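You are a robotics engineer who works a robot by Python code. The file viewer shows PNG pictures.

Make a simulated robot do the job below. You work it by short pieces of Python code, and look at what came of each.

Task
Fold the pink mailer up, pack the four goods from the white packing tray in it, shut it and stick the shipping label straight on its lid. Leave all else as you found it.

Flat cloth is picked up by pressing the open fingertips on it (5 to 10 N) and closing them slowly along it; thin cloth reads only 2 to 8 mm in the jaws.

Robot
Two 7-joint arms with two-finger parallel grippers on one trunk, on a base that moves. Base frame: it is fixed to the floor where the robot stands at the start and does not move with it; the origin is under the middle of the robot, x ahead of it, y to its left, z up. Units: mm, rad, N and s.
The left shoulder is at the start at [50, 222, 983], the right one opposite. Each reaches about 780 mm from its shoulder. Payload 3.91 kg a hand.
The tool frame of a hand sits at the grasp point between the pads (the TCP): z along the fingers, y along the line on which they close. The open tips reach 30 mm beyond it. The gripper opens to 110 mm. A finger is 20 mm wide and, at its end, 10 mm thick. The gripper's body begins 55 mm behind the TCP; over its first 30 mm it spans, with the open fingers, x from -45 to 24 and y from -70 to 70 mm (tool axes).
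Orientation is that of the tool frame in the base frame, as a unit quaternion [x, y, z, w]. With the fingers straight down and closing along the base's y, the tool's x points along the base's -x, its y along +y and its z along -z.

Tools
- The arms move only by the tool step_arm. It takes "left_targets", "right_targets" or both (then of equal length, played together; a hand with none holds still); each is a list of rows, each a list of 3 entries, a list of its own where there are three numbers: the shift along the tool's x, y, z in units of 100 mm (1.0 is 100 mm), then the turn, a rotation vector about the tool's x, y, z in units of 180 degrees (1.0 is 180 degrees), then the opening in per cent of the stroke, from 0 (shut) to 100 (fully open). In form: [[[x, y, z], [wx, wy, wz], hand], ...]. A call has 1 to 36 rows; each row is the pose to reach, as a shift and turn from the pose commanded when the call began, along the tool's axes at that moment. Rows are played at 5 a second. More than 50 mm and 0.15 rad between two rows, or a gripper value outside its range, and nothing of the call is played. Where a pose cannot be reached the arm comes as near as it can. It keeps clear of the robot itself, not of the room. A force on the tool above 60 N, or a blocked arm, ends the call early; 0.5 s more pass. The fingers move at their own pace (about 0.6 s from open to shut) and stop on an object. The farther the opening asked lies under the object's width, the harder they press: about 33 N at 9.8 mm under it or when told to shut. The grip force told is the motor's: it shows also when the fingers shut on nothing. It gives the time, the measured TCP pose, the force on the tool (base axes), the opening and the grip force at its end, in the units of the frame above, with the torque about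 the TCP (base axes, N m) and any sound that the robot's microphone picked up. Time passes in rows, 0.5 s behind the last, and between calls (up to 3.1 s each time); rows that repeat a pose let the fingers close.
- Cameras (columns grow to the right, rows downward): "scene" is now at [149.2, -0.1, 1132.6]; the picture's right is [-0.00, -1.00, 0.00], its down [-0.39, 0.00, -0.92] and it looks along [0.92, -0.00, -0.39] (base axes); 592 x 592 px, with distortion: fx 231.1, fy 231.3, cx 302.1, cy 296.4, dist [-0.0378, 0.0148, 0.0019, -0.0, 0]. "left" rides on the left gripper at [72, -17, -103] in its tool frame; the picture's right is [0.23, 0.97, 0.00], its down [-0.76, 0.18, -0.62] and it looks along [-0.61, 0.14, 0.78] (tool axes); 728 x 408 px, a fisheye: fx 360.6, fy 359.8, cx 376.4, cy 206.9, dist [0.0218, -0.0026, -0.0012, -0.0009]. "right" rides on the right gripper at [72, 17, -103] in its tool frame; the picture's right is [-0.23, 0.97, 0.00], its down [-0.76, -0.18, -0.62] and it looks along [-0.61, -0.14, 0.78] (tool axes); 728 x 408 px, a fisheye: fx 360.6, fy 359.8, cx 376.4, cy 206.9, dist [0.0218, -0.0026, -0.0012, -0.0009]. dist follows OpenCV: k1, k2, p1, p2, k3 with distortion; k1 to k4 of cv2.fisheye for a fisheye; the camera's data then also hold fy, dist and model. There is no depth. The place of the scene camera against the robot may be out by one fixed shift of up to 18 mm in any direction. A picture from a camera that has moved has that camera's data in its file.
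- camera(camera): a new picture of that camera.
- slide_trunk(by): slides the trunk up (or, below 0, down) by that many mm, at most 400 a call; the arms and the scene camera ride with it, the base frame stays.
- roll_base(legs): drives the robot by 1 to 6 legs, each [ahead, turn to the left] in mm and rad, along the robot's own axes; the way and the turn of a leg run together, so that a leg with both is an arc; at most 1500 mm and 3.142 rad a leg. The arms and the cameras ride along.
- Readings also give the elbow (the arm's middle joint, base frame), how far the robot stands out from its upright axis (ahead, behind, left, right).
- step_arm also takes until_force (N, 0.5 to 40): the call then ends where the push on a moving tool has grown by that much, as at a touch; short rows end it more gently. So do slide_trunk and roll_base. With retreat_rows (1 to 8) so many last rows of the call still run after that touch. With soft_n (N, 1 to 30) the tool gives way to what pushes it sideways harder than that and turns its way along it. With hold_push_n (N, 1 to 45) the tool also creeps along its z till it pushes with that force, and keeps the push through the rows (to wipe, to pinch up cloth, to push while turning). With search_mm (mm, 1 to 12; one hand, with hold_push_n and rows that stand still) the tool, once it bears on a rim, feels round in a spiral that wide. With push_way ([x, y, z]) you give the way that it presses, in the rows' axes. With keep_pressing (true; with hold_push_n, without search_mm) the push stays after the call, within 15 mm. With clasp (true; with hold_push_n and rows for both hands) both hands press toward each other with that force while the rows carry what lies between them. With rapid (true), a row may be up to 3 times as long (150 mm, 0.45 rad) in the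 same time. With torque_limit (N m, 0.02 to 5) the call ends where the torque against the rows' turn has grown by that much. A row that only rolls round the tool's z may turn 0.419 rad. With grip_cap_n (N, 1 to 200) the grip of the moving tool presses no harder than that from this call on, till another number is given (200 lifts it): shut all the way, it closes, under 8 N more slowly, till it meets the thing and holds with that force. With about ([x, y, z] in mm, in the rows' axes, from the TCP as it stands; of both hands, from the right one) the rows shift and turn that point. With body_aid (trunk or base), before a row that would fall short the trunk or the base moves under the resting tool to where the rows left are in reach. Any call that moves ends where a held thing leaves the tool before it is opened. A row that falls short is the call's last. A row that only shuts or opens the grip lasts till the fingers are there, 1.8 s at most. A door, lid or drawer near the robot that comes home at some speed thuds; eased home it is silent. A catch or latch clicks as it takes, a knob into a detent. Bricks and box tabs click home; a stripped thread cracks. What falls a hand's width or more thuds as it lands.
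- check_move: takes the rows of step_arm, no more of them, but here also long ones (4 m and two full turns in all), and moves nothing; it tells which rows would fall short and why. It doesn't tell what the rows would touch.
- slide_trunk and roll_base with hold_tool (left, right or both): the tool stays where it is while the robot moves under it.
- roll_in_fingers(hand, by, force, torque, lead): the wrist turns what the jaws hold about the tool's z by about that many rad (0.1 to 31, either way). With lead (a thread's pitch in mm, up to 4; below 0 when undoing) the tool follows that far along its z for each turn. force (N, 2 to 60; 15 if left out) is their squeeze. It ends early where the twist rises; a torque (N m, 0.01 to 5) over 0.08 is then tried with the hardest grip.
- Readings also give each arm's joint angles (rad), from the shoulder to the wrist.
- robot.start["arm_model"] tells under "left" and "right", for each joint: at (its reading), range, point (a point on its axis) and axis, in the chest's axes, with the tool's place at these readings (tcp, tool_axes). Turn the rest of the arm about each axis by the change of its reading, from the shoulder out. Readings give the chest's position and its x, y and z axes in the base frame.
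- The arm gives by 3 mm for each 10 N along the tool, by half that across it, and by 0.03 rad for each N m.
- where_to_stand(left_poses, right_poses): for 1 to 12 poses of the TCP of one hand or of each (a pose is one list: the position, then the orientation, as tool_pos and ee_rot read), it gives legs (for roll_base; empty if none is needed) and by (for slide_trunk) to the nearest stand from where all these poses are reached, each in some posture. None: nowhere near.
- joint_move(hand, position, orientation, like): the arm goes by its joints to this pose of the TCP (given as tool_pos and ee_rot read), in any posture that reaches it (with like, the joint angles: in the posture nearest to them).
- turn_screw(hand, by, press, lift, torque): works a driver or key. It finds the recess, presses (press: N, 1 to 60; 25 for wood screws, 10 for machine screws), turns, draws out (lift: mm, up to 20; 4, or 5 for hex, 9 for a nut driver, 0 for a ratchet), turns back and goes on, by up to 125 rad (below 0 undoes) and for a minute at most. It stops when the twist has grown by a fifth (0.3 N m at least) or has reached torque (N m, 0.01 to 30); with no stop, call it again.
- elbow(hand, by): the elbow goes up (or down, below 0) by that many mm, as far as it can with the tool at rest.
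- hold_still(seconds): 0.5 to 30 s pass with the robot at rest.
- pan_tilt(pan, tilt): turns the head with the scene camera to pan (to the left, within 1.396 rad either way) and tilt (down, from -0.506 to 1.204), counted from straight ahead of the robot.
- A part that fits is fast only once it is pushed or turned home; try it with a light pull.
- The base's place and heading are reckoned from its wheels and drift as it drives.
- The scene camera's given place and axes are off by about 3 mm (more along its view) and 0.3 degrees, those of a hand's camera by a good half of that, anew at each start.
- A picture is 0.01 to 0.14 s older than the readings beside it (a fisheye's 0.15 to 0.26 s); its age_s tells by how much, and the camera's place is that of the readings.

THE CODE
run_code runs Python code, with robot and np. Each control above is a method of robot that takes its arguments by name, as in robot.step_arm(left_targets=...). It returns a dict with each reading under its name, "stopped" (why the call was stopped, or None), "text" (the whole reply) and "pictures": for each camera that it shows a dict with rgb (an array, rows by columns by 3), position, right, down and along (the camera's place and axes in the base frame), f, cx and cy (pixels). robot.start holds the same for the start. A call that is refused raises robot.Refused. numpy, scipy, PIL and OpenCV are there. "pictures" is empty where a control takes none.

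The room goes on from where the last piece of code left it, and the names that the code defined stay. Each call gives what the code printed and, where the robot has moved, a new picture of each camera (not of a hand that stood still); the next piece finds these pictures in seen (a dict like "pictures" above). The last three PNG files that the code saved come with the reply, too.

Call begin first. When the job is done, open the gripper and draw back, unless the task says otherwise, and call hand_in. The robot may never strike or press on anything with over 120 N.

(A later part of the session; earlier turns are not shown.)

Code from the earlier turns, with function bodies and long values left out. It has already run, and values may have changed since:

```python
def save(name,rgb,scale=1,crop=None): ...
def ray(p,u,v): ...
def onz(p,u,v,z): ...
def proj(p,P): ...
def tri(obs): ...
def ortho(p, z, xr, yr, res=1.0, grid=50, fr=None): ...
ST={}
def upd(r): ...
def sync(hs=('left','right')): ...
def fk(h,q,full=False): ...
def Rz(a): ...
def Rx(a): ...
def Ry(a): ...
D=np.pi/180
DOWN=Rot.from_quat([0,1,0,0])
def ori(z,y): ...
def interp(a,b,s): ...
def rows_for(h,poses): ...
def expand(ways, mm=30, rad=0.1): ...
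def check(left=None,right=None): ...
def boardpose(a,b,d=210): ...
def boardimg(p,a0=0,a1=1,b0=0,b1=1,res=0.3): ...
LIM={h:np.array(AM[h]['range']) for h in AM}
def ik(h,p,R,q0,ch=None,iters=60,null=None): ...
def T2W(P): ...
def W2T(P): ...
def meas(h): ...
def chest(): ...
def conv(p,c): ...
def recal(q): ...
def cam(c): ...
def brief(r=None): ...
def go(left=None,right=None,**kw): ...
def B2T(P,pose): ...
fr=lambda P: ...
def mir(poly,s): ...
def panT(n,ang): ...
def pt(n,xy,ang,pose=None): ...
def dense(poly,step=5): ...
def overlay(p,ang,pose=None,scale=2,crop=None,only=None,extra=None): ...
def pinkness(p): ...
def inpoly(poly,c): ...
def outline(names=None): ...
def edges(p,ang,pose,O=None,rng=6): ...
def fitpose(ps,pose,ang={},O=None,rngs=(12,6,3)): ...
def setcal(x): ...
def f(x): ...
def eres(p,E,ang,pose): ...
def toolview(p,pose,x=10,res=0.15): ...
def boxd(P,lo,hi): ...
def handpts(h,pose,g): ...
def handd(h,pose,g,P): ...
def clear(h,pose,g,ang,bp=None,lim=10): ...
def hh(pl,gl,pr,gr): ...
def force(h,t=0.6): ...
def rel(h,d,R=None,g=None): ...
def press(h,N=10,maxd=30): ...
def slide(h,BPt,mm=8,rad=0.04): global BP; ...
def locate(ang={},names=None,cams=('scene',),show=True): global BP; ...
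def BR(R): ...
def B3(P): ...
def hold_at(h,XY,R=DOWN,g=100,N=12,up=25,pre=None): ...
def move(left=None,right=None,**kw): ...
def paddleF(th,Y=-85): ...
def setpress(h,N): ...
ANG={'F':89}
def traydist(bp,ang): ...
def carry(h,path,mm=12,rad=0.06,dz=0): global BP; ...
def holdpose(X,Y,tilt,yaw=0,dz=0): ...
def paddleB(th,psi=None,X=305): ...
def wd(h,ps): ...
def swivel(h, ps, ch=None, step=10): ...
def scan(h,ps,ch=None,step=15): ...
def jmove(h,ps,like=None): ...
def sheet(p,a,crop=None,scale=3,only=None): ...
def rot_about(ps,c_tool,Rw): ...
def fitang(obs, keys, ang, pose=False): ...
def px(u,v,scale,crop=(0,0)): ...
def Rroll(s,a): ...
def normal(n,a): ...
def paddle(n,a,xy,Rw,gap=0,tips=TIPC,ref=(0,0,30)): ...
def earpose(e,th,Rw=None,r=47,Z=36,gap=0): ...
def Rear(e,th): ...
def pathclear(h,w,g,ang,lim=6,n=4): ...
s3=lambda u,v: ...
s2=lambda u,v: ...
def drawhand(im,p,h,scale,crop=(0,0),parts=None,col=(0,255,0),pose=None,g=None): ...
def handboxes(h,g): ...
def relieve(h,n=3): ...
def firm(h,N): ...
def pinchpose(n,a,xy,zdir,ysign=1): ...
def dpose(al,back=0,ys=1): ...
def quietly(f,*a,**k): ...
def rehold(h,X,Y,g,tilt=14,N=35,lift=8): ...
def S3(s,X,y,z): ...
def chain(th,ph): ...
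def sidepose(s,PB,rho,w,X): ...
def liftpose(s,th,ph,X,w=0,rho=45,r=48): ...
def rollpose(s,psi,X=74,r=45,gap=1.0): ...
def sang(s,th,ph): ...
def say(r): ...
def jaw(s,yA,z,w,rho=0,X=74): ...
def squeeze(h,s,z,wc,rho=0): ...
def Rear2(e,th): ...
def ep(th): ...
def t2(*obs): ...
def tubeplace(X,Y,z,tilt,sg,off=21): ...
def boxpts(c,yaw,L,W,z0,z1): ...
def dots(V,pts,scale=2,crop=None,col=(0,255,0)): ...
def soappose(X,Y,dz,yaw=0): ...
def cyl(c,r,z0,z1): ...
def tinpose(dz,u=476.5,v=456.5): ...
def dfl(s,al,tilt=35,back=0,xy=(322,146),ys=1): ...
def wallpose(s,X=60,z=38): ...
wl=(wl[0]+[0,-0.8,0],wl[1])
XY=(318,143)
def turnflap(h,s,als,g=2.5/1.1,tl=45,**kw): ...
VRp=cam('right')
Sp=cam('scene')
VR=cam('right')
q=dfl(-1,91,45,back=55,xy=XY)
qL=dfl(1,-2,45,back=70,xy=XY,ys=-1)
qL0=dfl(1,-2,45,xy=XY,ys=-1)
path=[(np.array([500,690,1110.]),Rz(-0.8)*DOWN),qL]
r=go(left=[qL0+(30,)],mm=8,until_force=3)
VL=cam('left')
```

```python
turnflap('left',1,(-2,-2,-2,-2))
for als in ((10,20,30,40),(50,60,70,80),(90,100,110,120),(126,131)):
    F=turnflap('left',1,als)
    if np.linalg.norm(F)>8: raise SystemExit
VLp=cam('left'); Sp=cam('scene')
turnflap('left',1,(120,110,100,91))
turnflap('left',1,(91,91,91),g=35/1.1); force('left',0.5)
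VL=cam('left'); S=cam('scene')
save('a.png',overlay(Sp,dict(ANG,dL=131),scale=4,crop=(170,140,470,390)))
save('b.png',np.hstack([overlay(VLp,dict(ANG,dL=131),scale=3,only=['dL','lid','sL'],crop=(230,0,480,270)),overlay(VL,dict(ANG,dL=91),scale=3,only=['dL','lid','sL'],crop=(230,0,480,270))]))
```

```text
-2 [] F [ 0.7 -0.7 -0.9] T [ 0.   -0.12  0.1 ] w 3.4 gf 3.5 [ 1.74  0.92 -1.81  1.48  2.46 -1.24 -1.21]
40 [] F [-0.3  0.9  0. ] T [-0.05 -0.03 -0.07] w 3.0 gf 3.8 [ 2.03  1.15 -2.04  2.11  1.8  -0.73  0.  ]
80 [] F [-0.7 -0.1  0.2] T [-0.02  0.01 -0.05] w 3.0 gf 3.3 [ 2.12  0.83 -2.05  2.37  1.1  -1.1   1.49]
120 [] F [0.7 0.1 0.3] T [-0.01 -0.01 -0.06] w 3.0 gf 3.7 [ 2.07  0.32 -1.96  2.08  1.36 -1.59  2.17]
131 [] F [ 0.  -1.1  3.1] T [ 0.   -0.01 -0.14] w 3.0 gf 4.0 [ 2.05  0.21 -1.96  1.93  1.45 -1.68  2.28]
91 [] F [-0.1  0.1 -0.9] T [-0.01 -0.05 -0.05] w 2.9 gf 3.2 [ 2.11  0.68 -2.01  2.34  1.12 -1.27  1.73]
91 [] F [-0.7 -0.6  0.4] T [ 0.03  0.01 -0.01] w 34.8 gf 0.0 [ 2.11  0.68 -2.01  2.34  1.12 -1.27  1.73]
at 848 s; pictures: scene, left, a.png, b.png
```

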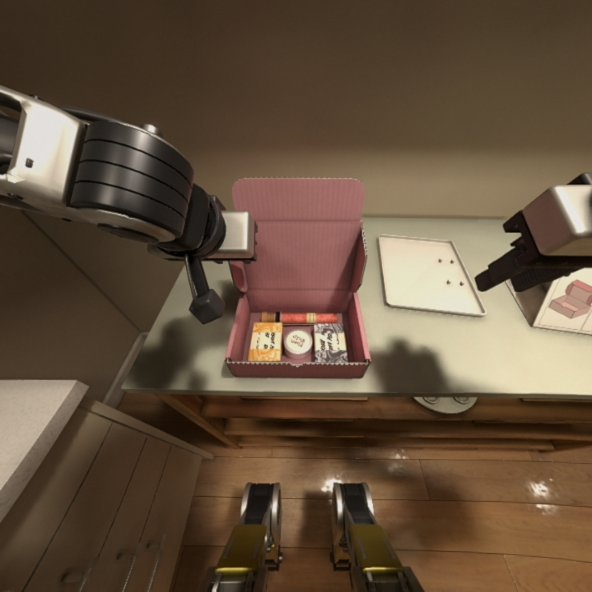

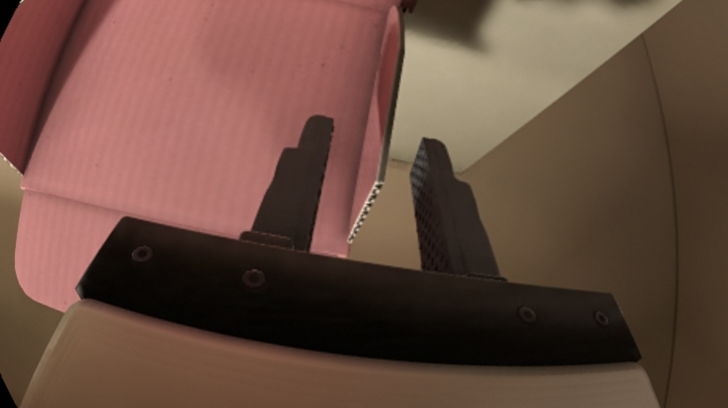

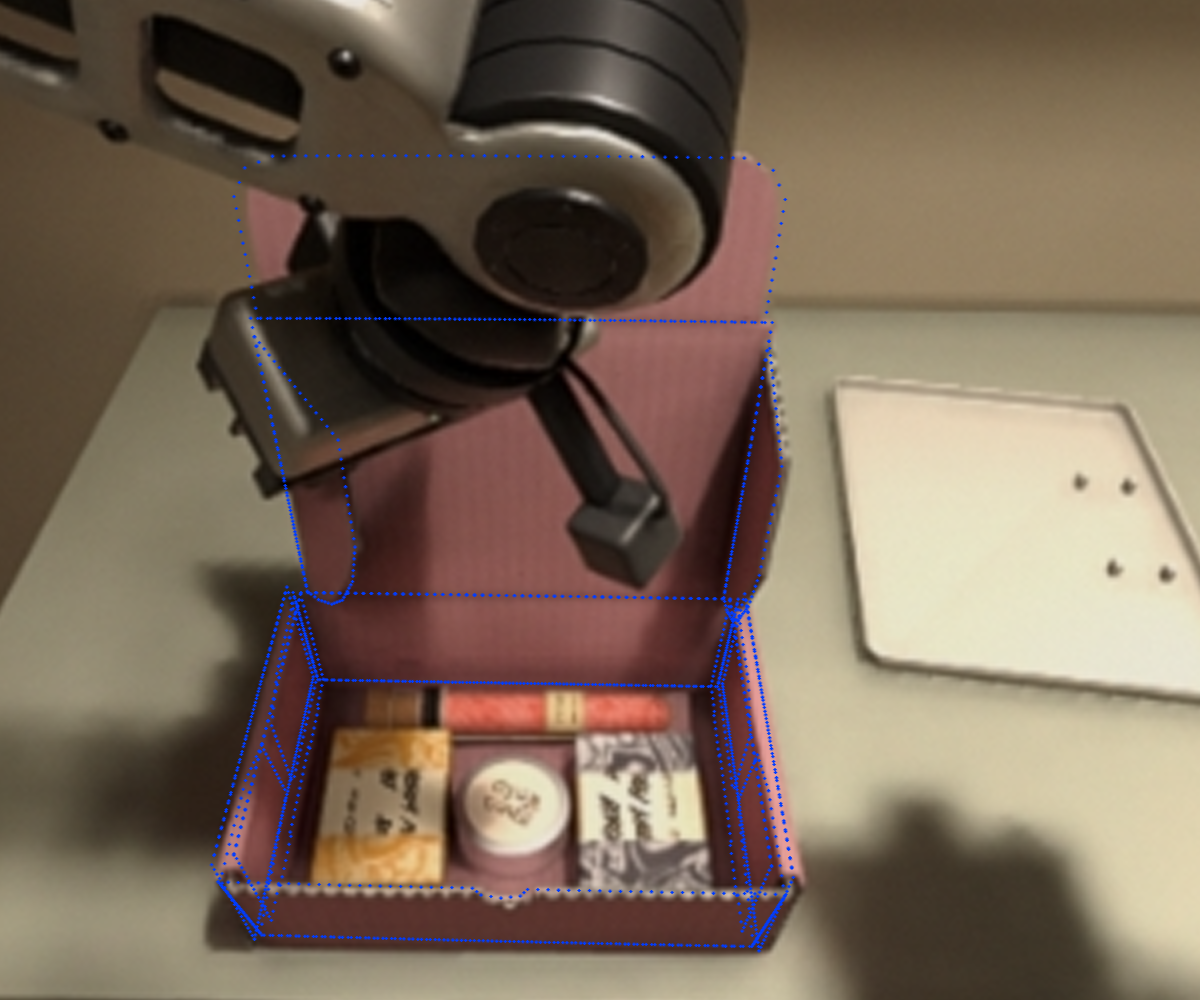

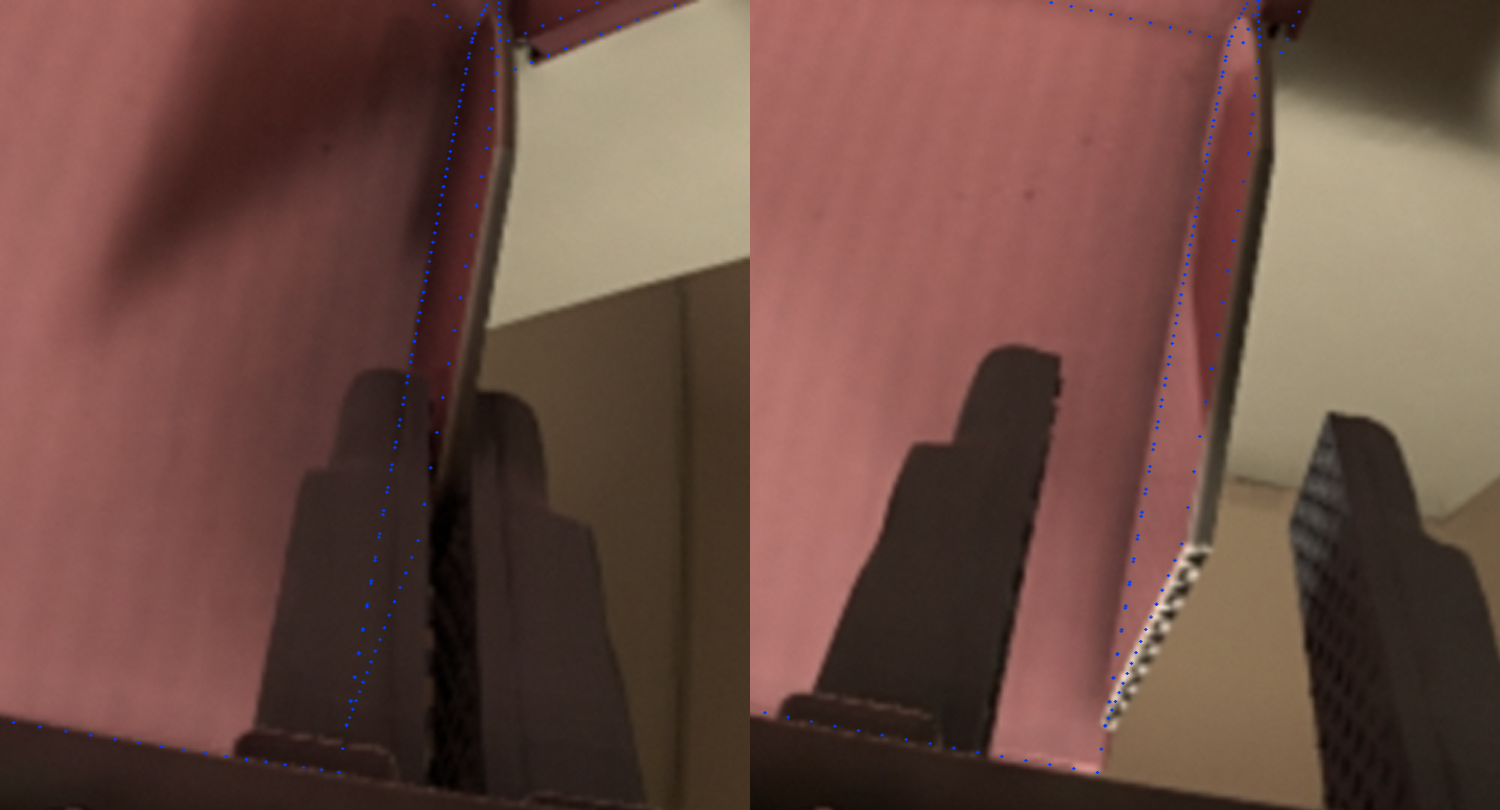

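```python
BP=np.array([419.5,452.5,0.006])
turnflap('left',1,(89,),g=30/1.1); turnflap('left',1,(89,89,89))
F=turnflap('left',1,(100,110,120,128,134))
turnflap('left',1,(120,110,100,92))
turnflap('left',1,(92,92,92),g=35/1.1); force('left',0.5)
VL=cam('left')
q=dfl(1,92,45,back=55,xy=XY,ys=-1)
go(left=[q,(np.array([440,690,1100.]),Ry(-20*D)*DOWN)],mm=15,quiet=True); force('left',0.5)
S=cam('scene')
save('a.png',overlay(S,dict(ANG,dL=92),scale=5,crop=(200,165,400,390)))
save('b.png',overlay(VL,dict(ANG,dL=92),scale=3,only=['dL','lid','sL'],crop=(230,0,480,270)))
save('c.png',S['rgb'],5,crop=(200,165,400,390))
```

```text
89 [] F [-0.4 -0.8 -0.4] T [-0.02  0.02 -0.02] w 29.7 gf 0.2 [ 2.11  0.7  -2.01  2.35  1.12 -1.27  1.72]
89 [] F [ 0.5 -0.6  0.8] T [-0.07  0.02 -0.08] w 2.9 gf 4.1 [ 2.11  0.7  -2.01  2.35  1.12 -1.26  1.72]
134 [] F [-0.9 -0.3  3. ] T [-0.   -0.04 -0.08] w 3.0 gf 3.7 [ 2.03  0.18 -1.96  1.88  1.48 -1.71  2.32]
92 [] F [ 0.6 -0.1 -0.2] T [ 0.03  0.02 -0.03] w 3.0 gf 3.4 [ 2.12  0.66 -2.01  2.33  1.14 -1.3   1.78]
92 [] F [-0.2  0.4  0.6] T [0.   0.   0.01] w 34.8 gf 0.1 [ 2.12  0.66 -2.01  2.33  1.14 -1.3   1.78]
at 863 s; pictures: scene, left, a.png, b.png, c.png
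```

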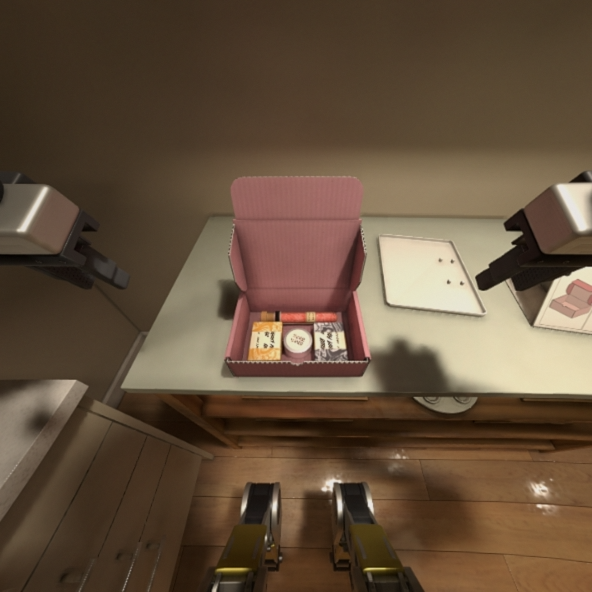

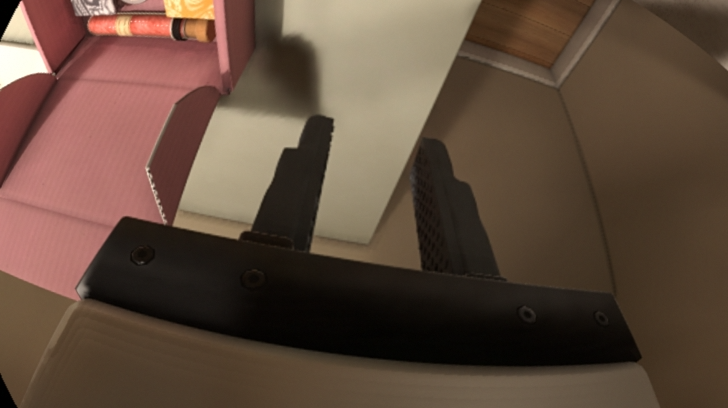

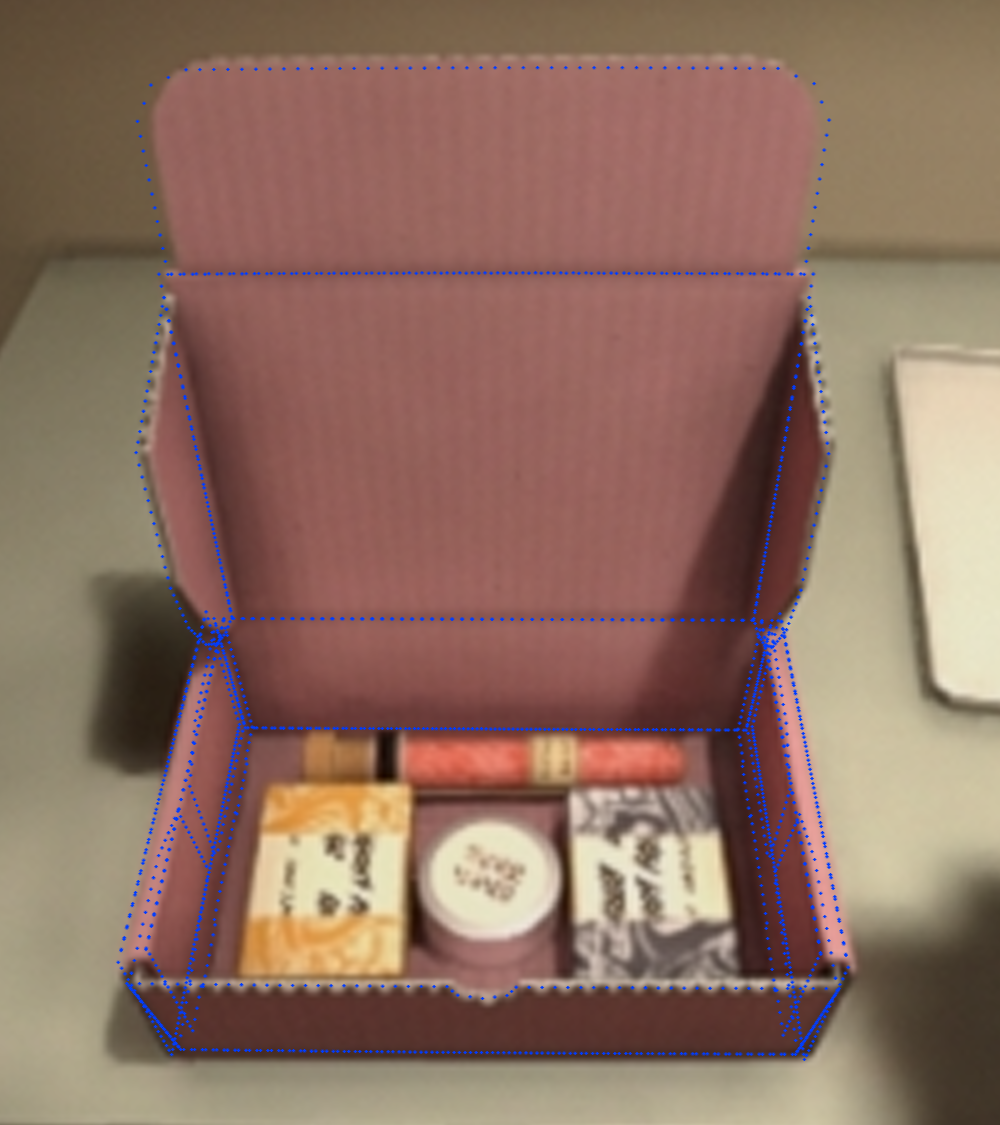

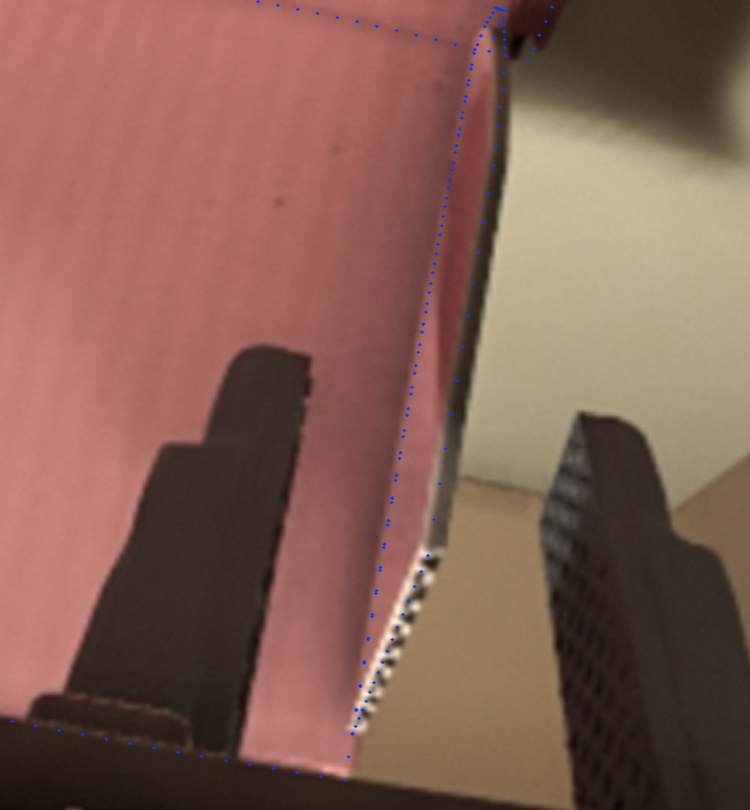

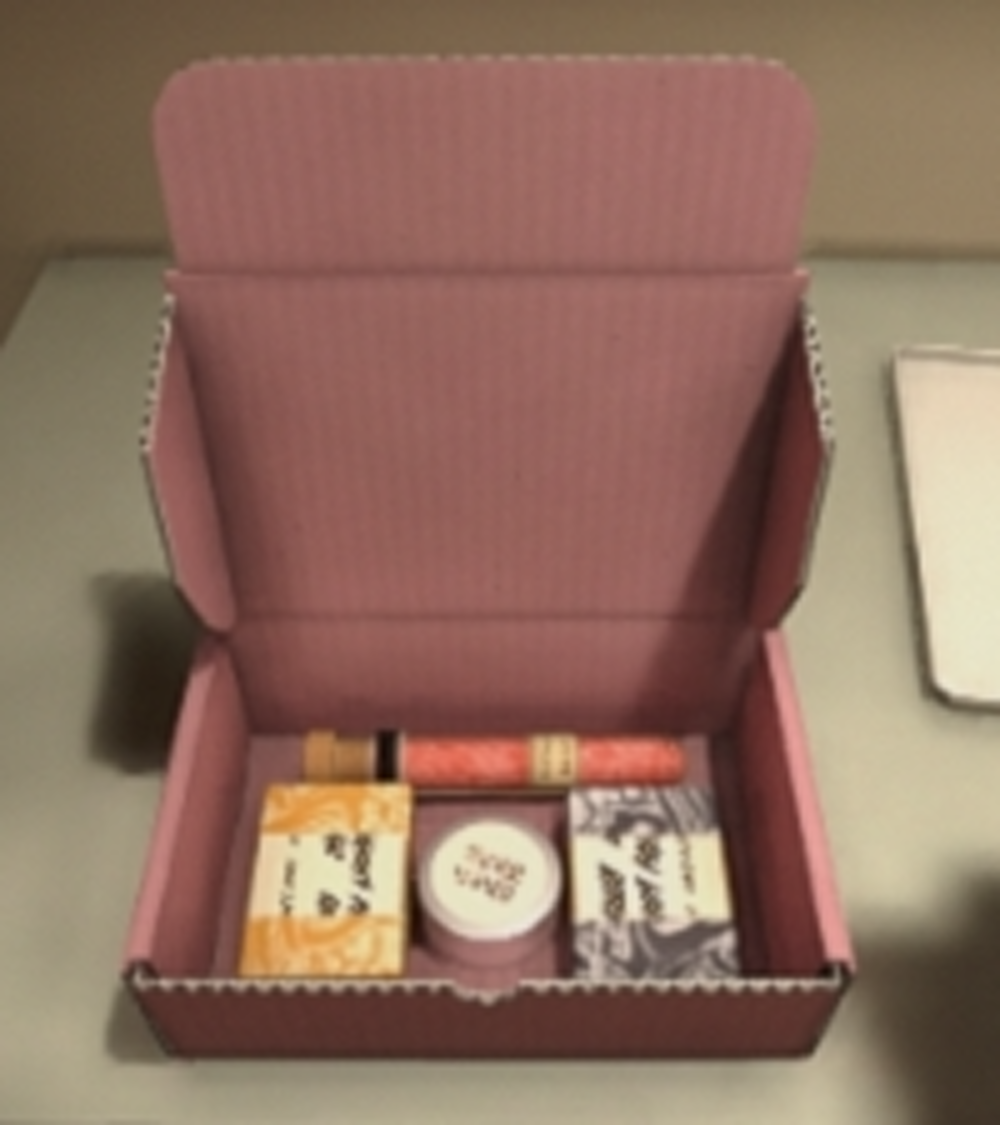

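```python
ANG.update(dL=91.5,dR=92,lid=-6.5,tuck=-1); BP=np.array([419.5,452.5,0.006])
def tk(th,tl=30,ys=1,back=0,xy=(400,-15),lam=None):
    a=dict(ANG,tuck=th); 
    if lam is not None: a['lid']=lam
    ps=pinchpose('tuck',a,xy,(-np.cos(tl*D),np.sin(tl*D),0),ys); return ps[0]-ps[1].apply([0,0,back]),ps[1]
print(np.round(ST['right_joint angles'],2))
for tl in (25,45):
  for ys in (1,-1):
    print('tl',tl,'ys',ys,tk(0,tl,ys)[1].as_matrix()[:,0].round(2))
    for th in (0,35,70,97):
        q=tk(th,tl,ys); sw=[o for o in swivel('right',q,step=10) if o[0][5]<0]; sw.sort(key=lambda o:-o[1])
        print('  ',th,wd('right',q),[c for c in clear('right',q,3,dict(ANG,tuck=th),lim=20) if 'tuck/tip' not in c],(sw[0][0].round(2),round(sw[0][1],2),sw[0][2].round()) if sw else None)
```

```text
[ 2.28  1.22 -1.86  2.46  1.69 -1.52  1.24]
tl 25 ys 1 [-0.05 -0.91 -0.42]
   0 (array([ 615.,  346., 1309.]), 487) ['tuck/f-:2'] (array([ 1.96,  0.37, -1.74,  1.32,  2.28, -1.35, -0.62]), np.float64(0.59), array([ 434.,  123., 1282.]))
   35 (array([ 476.,  345., 1283.]), 354) [] (array([ 2.21,  0.54, -1.93,  1.98,  1.66, -0.84, -0.18]), np.float64(0.53), array([ 386.,   75., 1331.]))
   70 (array([ 377.,  344., 1182.]), 251) [] (array([ 2.56,  0.14, -2.43,  2.4 ,  0.35, -0.9 ,  1.17]), np.float64(0.12), array([ 343.,  180., 1417.]))
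   97 (array([ 351.,  344., 1076.]), 251) [] (array([-0.14, -0.19, -0.53,  2.39, -0.12, -0.78, -1.72]), np.float64(0.12), array([144., 274., 888.]))
tl 25 ys -1 [0.05 0.91 0.42]
   0 (array([ 615.,  346., 1309.]), 487) ['tuck/f+:2'] (array([ 1.96,  0.37, -1.74,  1.32,  2.28, -1.35,  2.52]), np.float64(0.49), array([ 434.,  123., 1282.]))
   35 (array([ 476.,  345., 1283.]), 354) [] (array([ 1.28,  0.37, -0.86,  1.98,  1.12, -1.7 ,  2.8 ]), np.float64(0.2), array([ 443.,  118., 1108.]))
   70 (array([ 377.,  344., 1182.]), 251) [] (array([ 2.56,  0.14, -2.43,  2.4 ,  0.35, -0.9 , -1.97]), np.float64(0.12), array([ 343.,  180., 1417.]))
   97 (array([ 351.,  344., 1076.]), 251) [] (array([-0.14, -0.19, -0.53,  2.39, -0.12, -0.78,  1.42]), np.float64(0.12), array([144., 274., 888.]))
tl 45 ys 1 [-0.08 -0.71 -0.7 ]
   0 (array([ 610.,  283., 1266.]), 458) ['tuck/f-:2'] (array([ 1.56,  0.55, -1.27,  1.49,  2.07, -1.28, -0.58]), np.float64(0.73), array([ 433.,   72., 1182.]))
   35 (array([ 497.,  282., 1245.]), 345) ['tuck/f-:2'] (array([ 2.07,  0.74, -1.93,  2.02,  1.8 , -0.52, -0.52]), np.float64(0.49), array([ 377.,   23., 1283.]))
   70 (array([ 417.,  282., 1163.]), 261) [] (array([ 0.34, -0.16, -0.23,  2.36,  0.5 , -1.57, -1.5 ]), np.float64(0.16), array([282., 260., 908.]))
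   97 (array([ 396.,  282., 1076.]), 261) ['tuck/f+:2', 'dR/body:12'] (array([-0.01, -0.11, -0.25,  2.36,  0.64, -0.98, -2.09]), np.float64(0.16), array([184., 246., 883.]))
tl 45 ys -1 [0.08 0.71 0.7 ]
   0 (array([ 610.,  283., 1266.]), 458) ['tuck/f+:2'] (array([ 1.7 ,  0.58, -1.47,  1.49,  2.22, -1.18,  2.49]), np.float64(0.51), array([ 428.,   66., 1213.]))
   35 (array([ 497.,  282., 1245.]), 345) ['tuck/f+:2'] (array([ 0.95,  0.37, -0.54,  2.02,  1.17, -1.55,  2.52]), np.float64(0.46), array([ 408.,  114., 1028.]))
   70 (array([ 417.,  282., 1163.]), 261) [] (array([ 0.34, -0.16, -0.23,  2.36,  0.5 , -1.57,  1.65]), np.float64(0.16), array([282., 260., 908.]))
   97 (array([ 396.,  282., 1076.]), 261) ['tuck/f-:2', 'dR/bump:3'] (array([-0.01, -0.11, -0.25,  2.36,  0.64, -0.98,  1.05]), np.float64(0.16), array([184., 246., 883.]))
at 863 s; pictures: none, as the robot has not moved
```

```python
def simpath(h,poses,ch,q0=None):
    if q0 is None:
        sw=[o for o in swivel(h,poses[0],ch,10) if o[0][5]<0]
        if not sw: return None
        q0=max(sw,key=lambda o:o[1])[0]
    q=np.array(q0); out=[]; mid=LIM[h].mean(1); rng=(LIM[h][:,1]-LIM[h][:,0])/2
    for ps in poses:
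        q,e,ea,pts=ik(h,ps[0],ps[1],q,ch,null=lambda q:-0.02*((q-mid)/rng)**3)
        out.append((q.copy(),e,ea,pts[3]))
    return out
c,C=chest()
for db in (0,60,110):
    ch=(c-[db,0,0],C)
    for tl in (15,0,-15):
        for ys in (1,):
            o=simpath('right',[tk(th,tl,ys,xy=(400,0)) for th in np.linspace(0,97,11)],ch)
            if o is None: print(db,tl,'none'); continue
            Q=np.array([a[0] for a in o]); print(db,tl,ys,'err',round(max(a[1] for a in o),1),'j6',Q[:,5].min().round(2),Q[:,5].max().round(2),'q0',Q[0].round(2),'q1',Q[-1].round(2),o[-1][3].round())
```

```text
0 15 1 err 0.0 j6 -1.85 -1.21 q0 [ 1.97  0.21 -1.72  1.18  2.2  -1.51 -0.58] q1 [ 1.73  0.18 -2.12  2.31 -0.09 -1.85  0.51] [ 461.  174. 1214.]
0 0 1 err 0.0 j6 -1.99 -1.37 q0 [ 2.05 -0.01 -1.88  0.98  2.24 -1.67 -0.63] q1 [ 2.01 -0.2  -2.22  2.16  0.52 -1.99  0.95] [ 432.  287. 1290.]
0 -15 1 err 1.7 j6 -1.99 -1.59 q0 [ 2.02 -0.22 -1.91  0.74  2.11 -1.9  -0.7 ] q1 [ 2.09 -0.38 -2.2   1.96  0.91 -1.99  1.04] [ 406.  337. 1301.]
60 15 1 err 0.0 j6 -1.61 -1.12 q0 [ 1.93  0.01 -1.82  0.72  2.27 -1.61 -0.84] q1 [ 1.62  0.33 -2.    2.15 -0.19 -1.59  0.37] [ 396.  133. 1183.]
60 0 1 err 0.1 j6 -1.92 -1.5 q0 [ 1.85 -0.31 -1.53  0.22  1.75 -1.92 -0.99] q1 [ 1.74  0.06 -2.08  2.01  0.13 -1.89  0.55] [ 402.  212. 1219.]
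60 -15 none
110 15 none
110 0 none
110 -15 none
at 863 s; pictures: none, as the robot has not moved
```

```python
TK=lambda th,back=0,lam=None: tk(th,18,1,back,(400,10),lam)
q0=TK(-1,50)
path=[(np.array([500,230,1190.]),Rz(0.8)*DOWN,35),(q0[0]+[0,-60,10],q0[1],35),q0+(35,)]
pathclear('right',path,35,ANG,lim=15)
print(check(right=path+[TK(th) for th in (-1,20,40,60,80,97)]))
go(right=path,mm=20,quiet=True); force('right',0.5)
VR=cam('right'); save('b.png',overlay(VR,ANG,scale=2,only=['tuck','lid','dR','dL']))
print(np.round(ST['right_joint angles'],2))
```

```text
True
[ 1.93  0.19 -1.54  1.04  2.13 -1.66 -0.58]
at 868 s; pictures: scene, right, b.png
```

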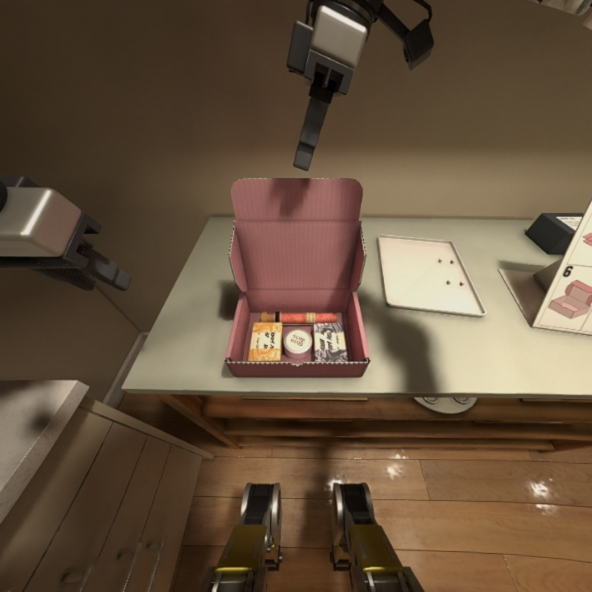

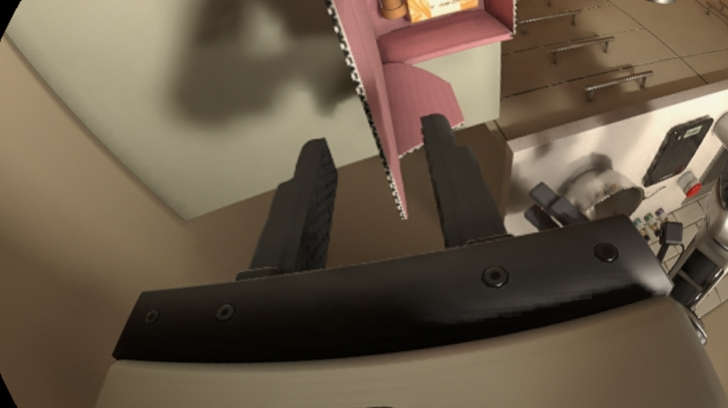

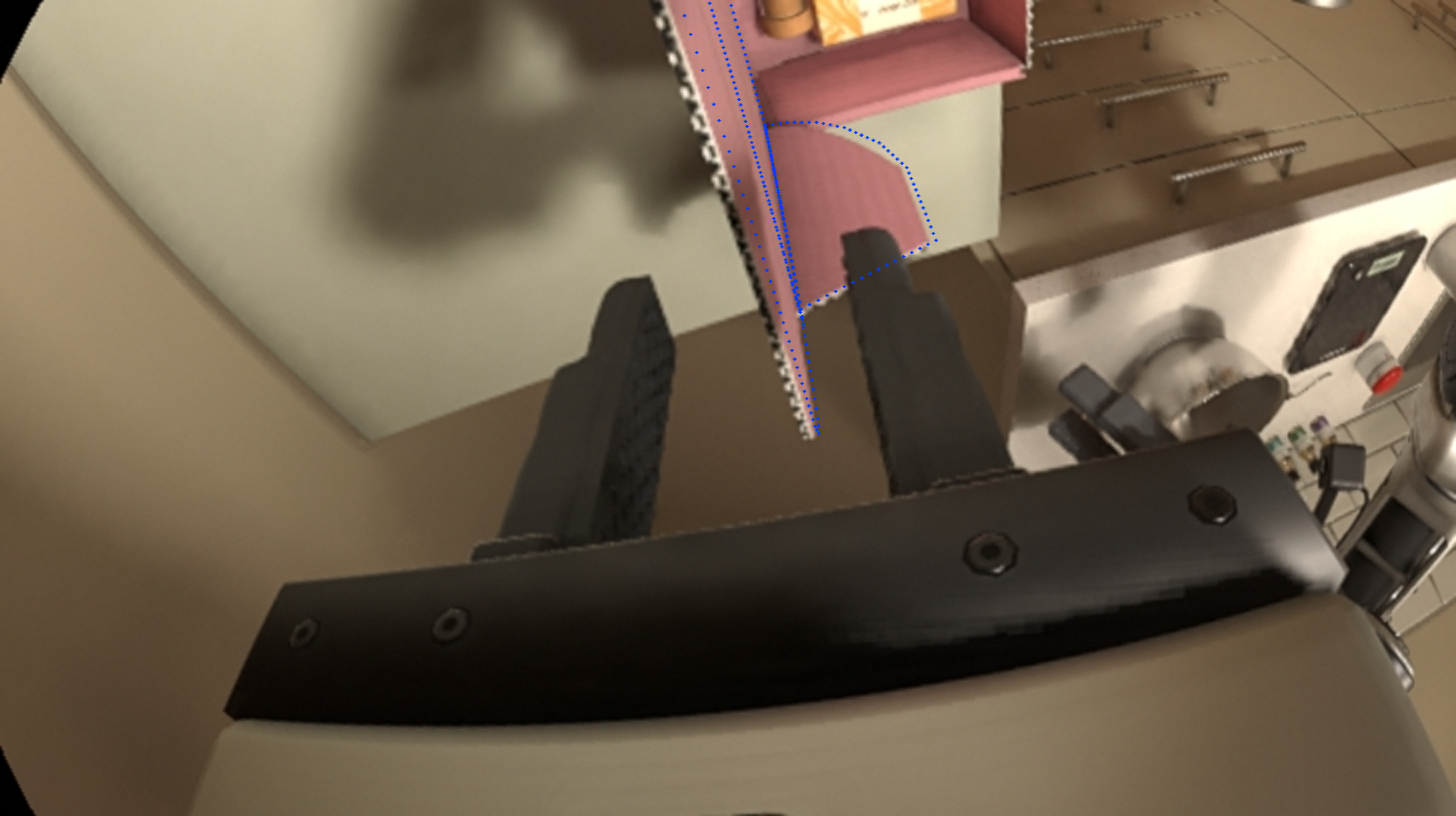

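```python
def turntuck(ths,g=2.2/1.1,lam=None,**kw):
    r=go(right=[TK(a,0,lam)+(g,) for a in ths],mm=6,rad=0.08,quiet=True,**kw); a=say(r)[1:]; F=force('right',0.5)
    print(ths[-1],a,'F',F.round(1),'T',W2T(ST['right_wrist_torque']).round(2),'w',ST['right_grip_width'],'gf',ST['right_gripper_force'],np.round(ST['right_joint angles'],2))
    return F
r=go(right=[TK(-4)+(35,)],mm=8,until_force=3,quiet=True); assert not r['stopped']
turntuck((-4,-4,-4,-4))
for ths in ((10,20,30),(40,50,60),(70,80)):
    F=turntuck(ths)
    if np.linalg.norm(F)>10: break
VR=cam('right'); save('b.png',overlay(VR,dict(ANG,tuck=ths[-1]),scale=2,only=['tuck','lid','dR','dL']))
VL=cam('left'); save('a.png',overlay(VL,dict(ANG,tuck=ths[-1]),scale=2,only=['tuck','lid','dR','dL']))
```

```text
-4 [] F [-0.4 -0.8  0.4] T [ 0.05 -0.08  0.07] w 2.8 gf 4.0 [ 1.86  0.17 -1.57  1.08  2.13 -1.59 -0.57]
30 [] F [-1.1 -0.5  4.8] T [0.   0.25 0.04] w 4.1 gf 8.7 [ 2.04  0.39 -1.7   1.8   1.67 -1.16 -0.18]
60 [] F [-0.5 -0.9  4.6] T [-0.04  0.09  0.01] w 2.9 gf 4.1 [ 2.09  0.37 -1.86  2.22  0.9  -1.19  0.39]
80 [] F [-0.8 -0.6  2.5] T [0.01 0.03 0.07] w 3.0 gf 3.7 [ 2.    0.22 -2.04  2.34  0.38 -1.51  0.64]
at 880 s; pictures: scene, right, b.png, a.png
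```

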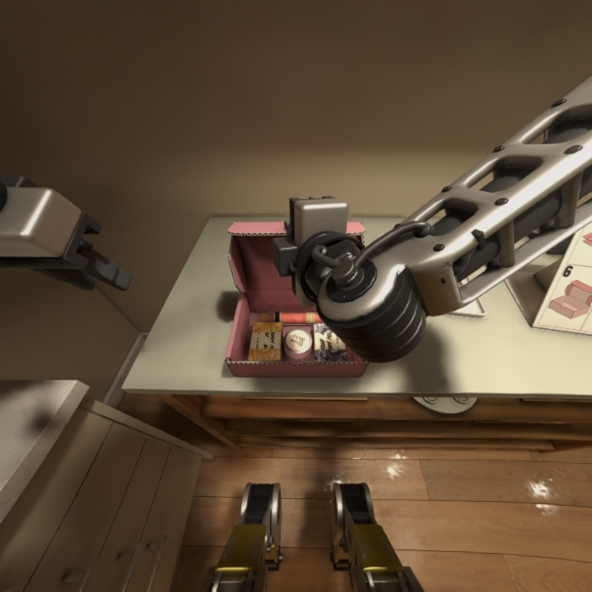

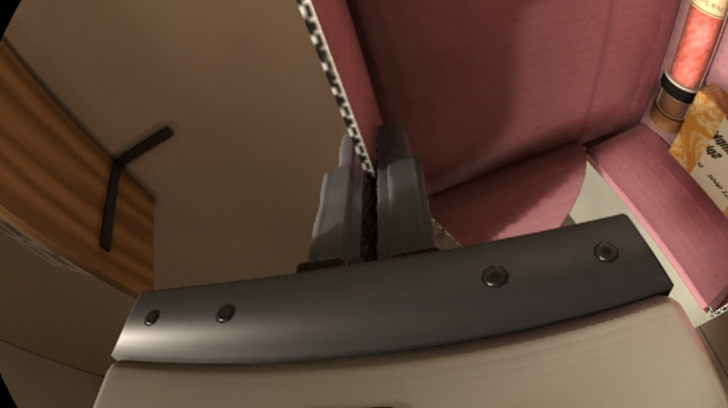

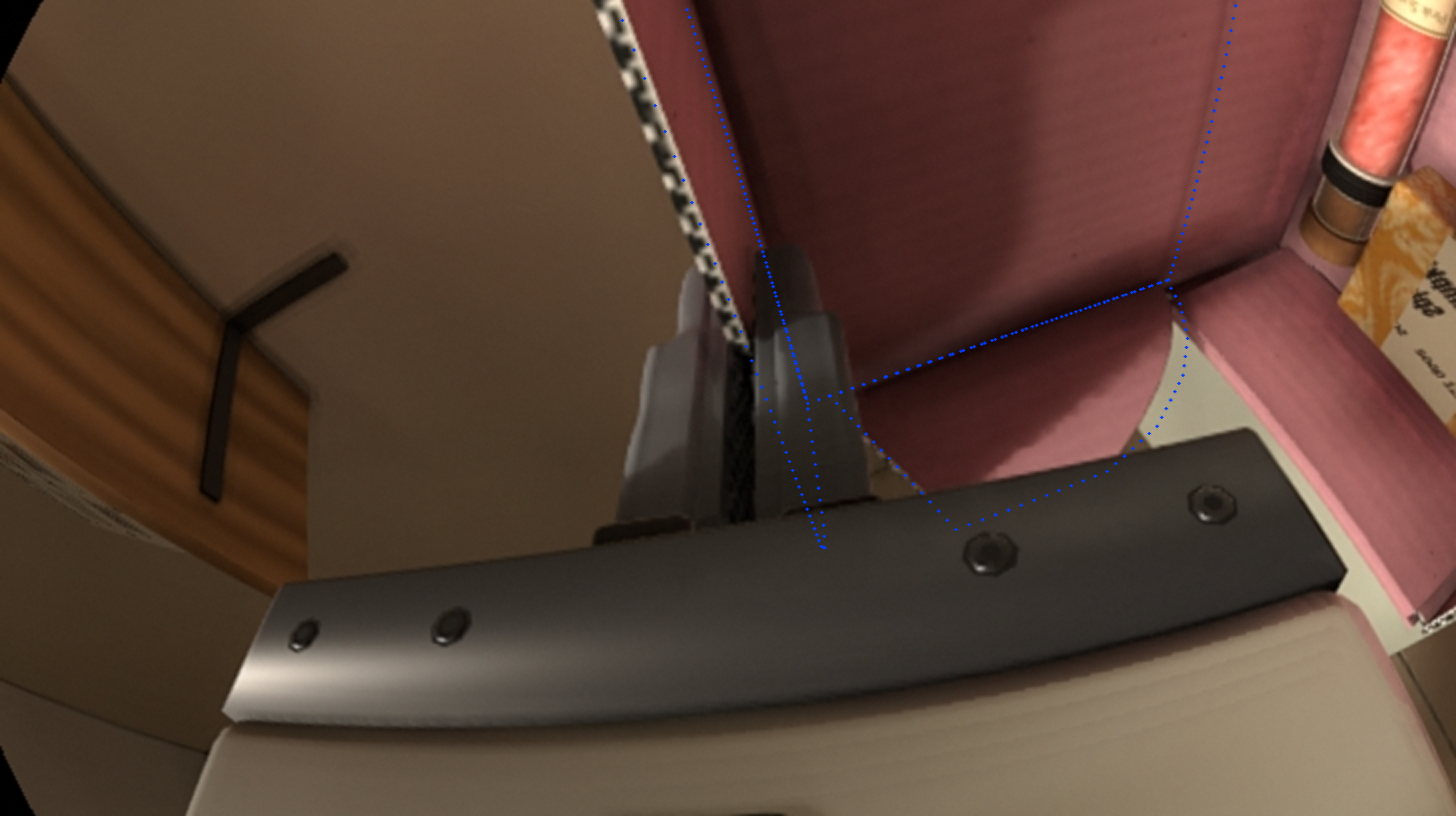

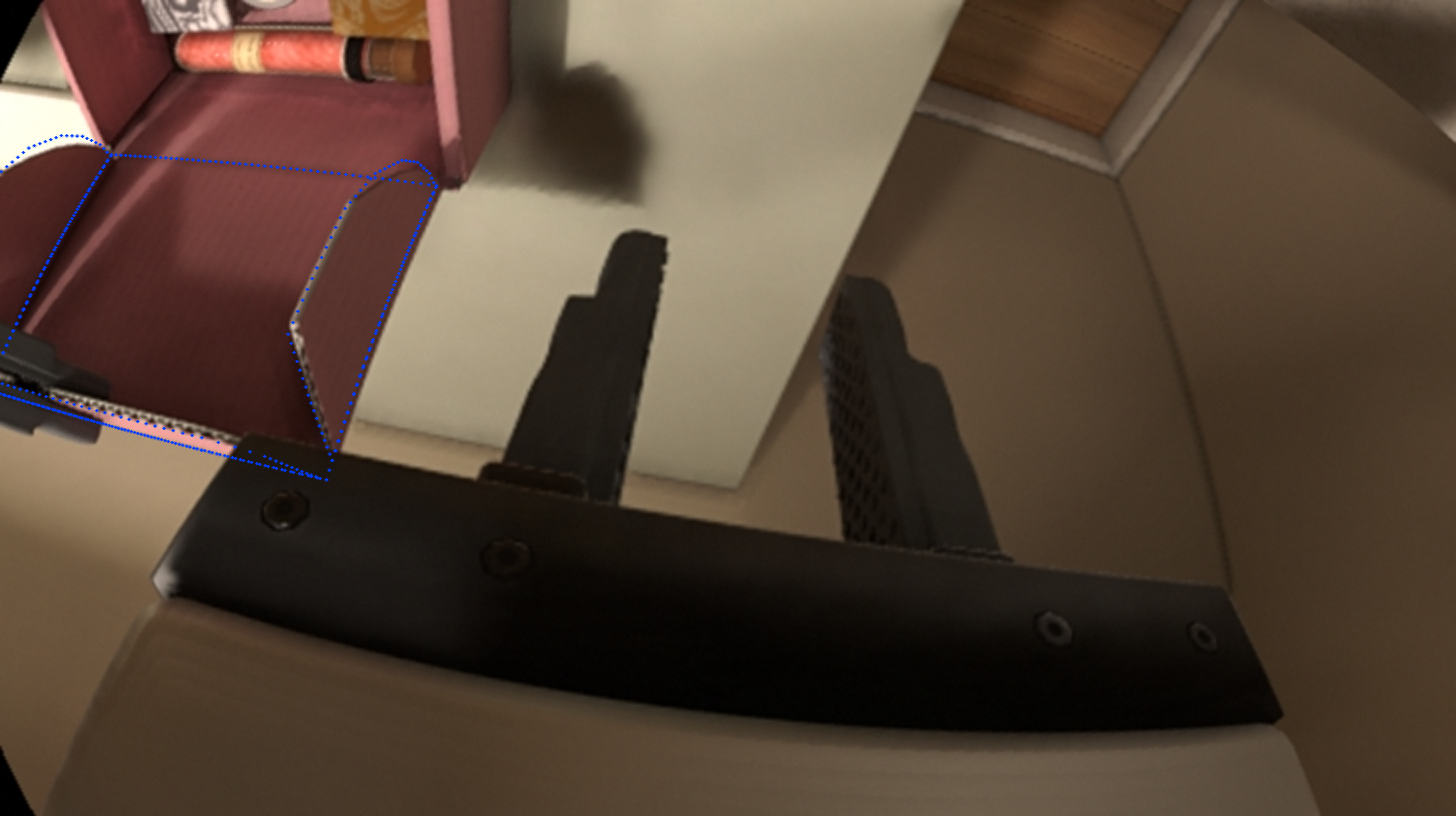

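```python
turntuck((90,99))
turntuck((90,80,70,60))
turntuck((60,60,60),g=35); force('right',0.5)
VR=cam('right'); save('b.png',overlay(VR,dict(ANG,tuck=60),scale=2,only=['tuck','lid','dR','dL']))
```

```text
99 [] F [0.  0.  4.9] T [ 0.03 -0.12 -0.01] w 3.0 gf 4.3 [ 1.9   0.04 -2.28  2.28 -0.02 -1.83  0.74]
60 [] F [ 0.5 -0.2  0.4] T [-0.01 -0.01  0.04] w 3.0 gf 3.7 [ 2.11  0.36 -1.88  2.22  0.9  -1.18  0.41]
60 [] F [0.1 0.1 0.2] T [-0.01  0.02  0.  ] w 39.1 gf 0.0 [ 2.11  0.36 -1.88  2.22  0.9  -1.18  0.41]
at 887 s; pictures: scene, right, b.png
```

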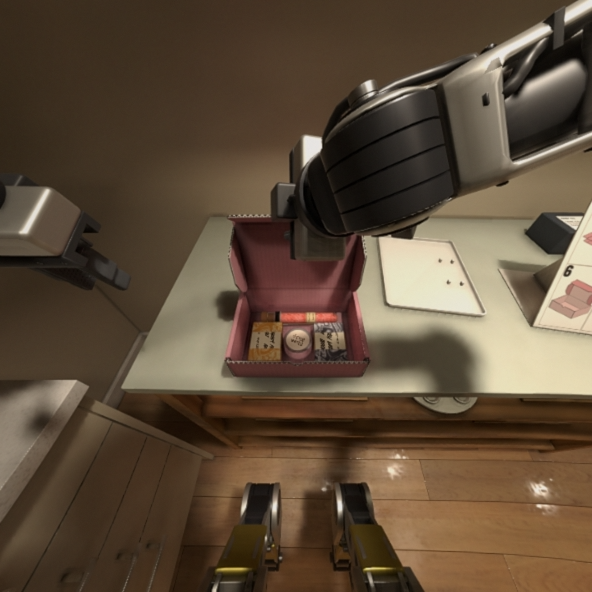

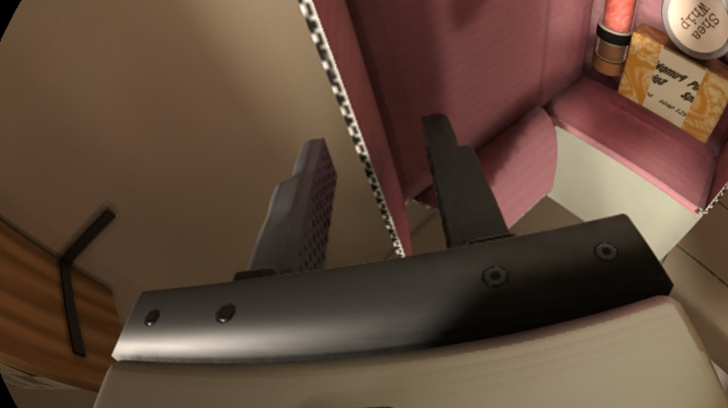

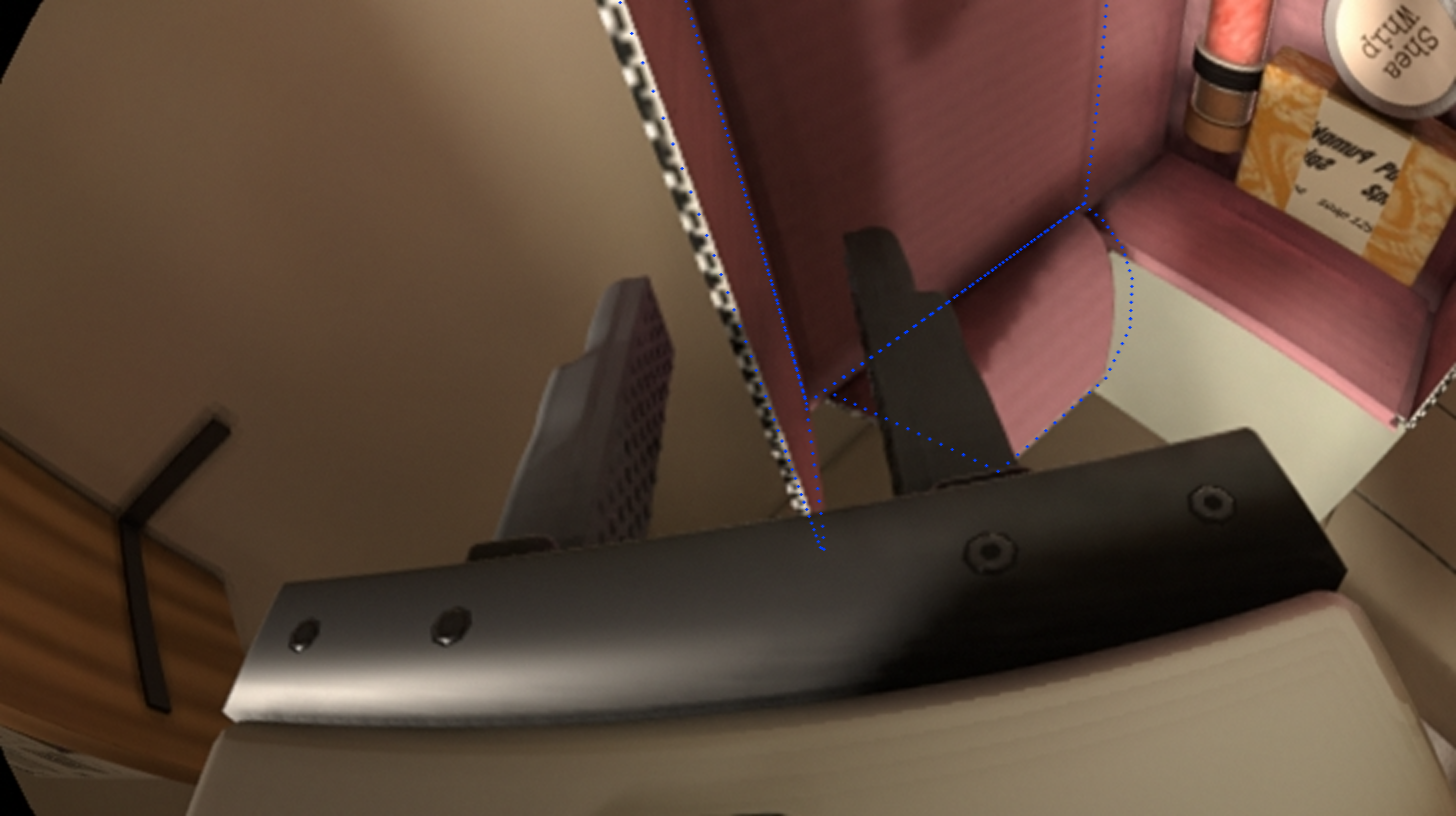

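```python
ANG['tuck']=59
def lidA(lam,rA=28,w=100,lean=0,Y=0,off=0):
    a=dict(ANG,lid=lam); PA=pt('lid',np.array([364.1-rA,Y,-1.3-off]),a)
    R=BR(Ry(-lean*D)*Rz(np.pi/2)*DOWN); e=R.apply([0,1,0]); e=e if e[0]>0 else -e
    return PA-e*w/2-R.apply([0,0,30]),R,w/1.1
print(pt('lid',np.array([336,0,-1.3]),ANG),pt('lid',np.array([336,0,1.3]),ANG))
for lam in (-6.5,10,25,40,58):
    q=lidA(lam); print(lam,q[0].round(),clear('right',q[:2],q[2],dict(ANG,lid=lam),lim=15))
q=lidA(-6.5,off=12)
path=[TK(60,50)+(35,),(q[0]+[-30,0,85],q[1],q[2]),(q[0]+[0,0,80],q[1],q[2]),q]
pathclear('right',path[:2],35,ANG,lim=8)
print(check(right=path+[lidA(l) for l in (0,20,40,58)]))
go(right=path,mm=12,quiet=True); force('right',0.5)
VR=cam('right'); save('b.png',overlay(VR,ANG,scale=2,only=['tuck','lid','dR','dL'])); print(np.round(ST['right_joint angles'],2))
```

```text
[ 583.996  453.487 1047.565] [ 581.415  453.472 1047.882]
-6.5 [ 534.  453. 1078.] ['lid/tip-:-2', 'tuck/tip-:-2']
10 [ 501.  453. 1077.] ['lid/tip-:2', 'tuck/tip-:6']
25 [ 471.  453. 1069.] ['lid/tip-:3', 'tuck/tip-:13']
40 [ 445.  453. 1053.] ['lid/tip-:3', 'tuck/tip+:15']
58 [ 421.  453. 1026.] ['lid/tip-:2']
True
[ 1.94  0.16 -1.76  1.47  1.95 -1.49 -0.3 ]
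at 893 s; pictures: scene, right, b.png
```

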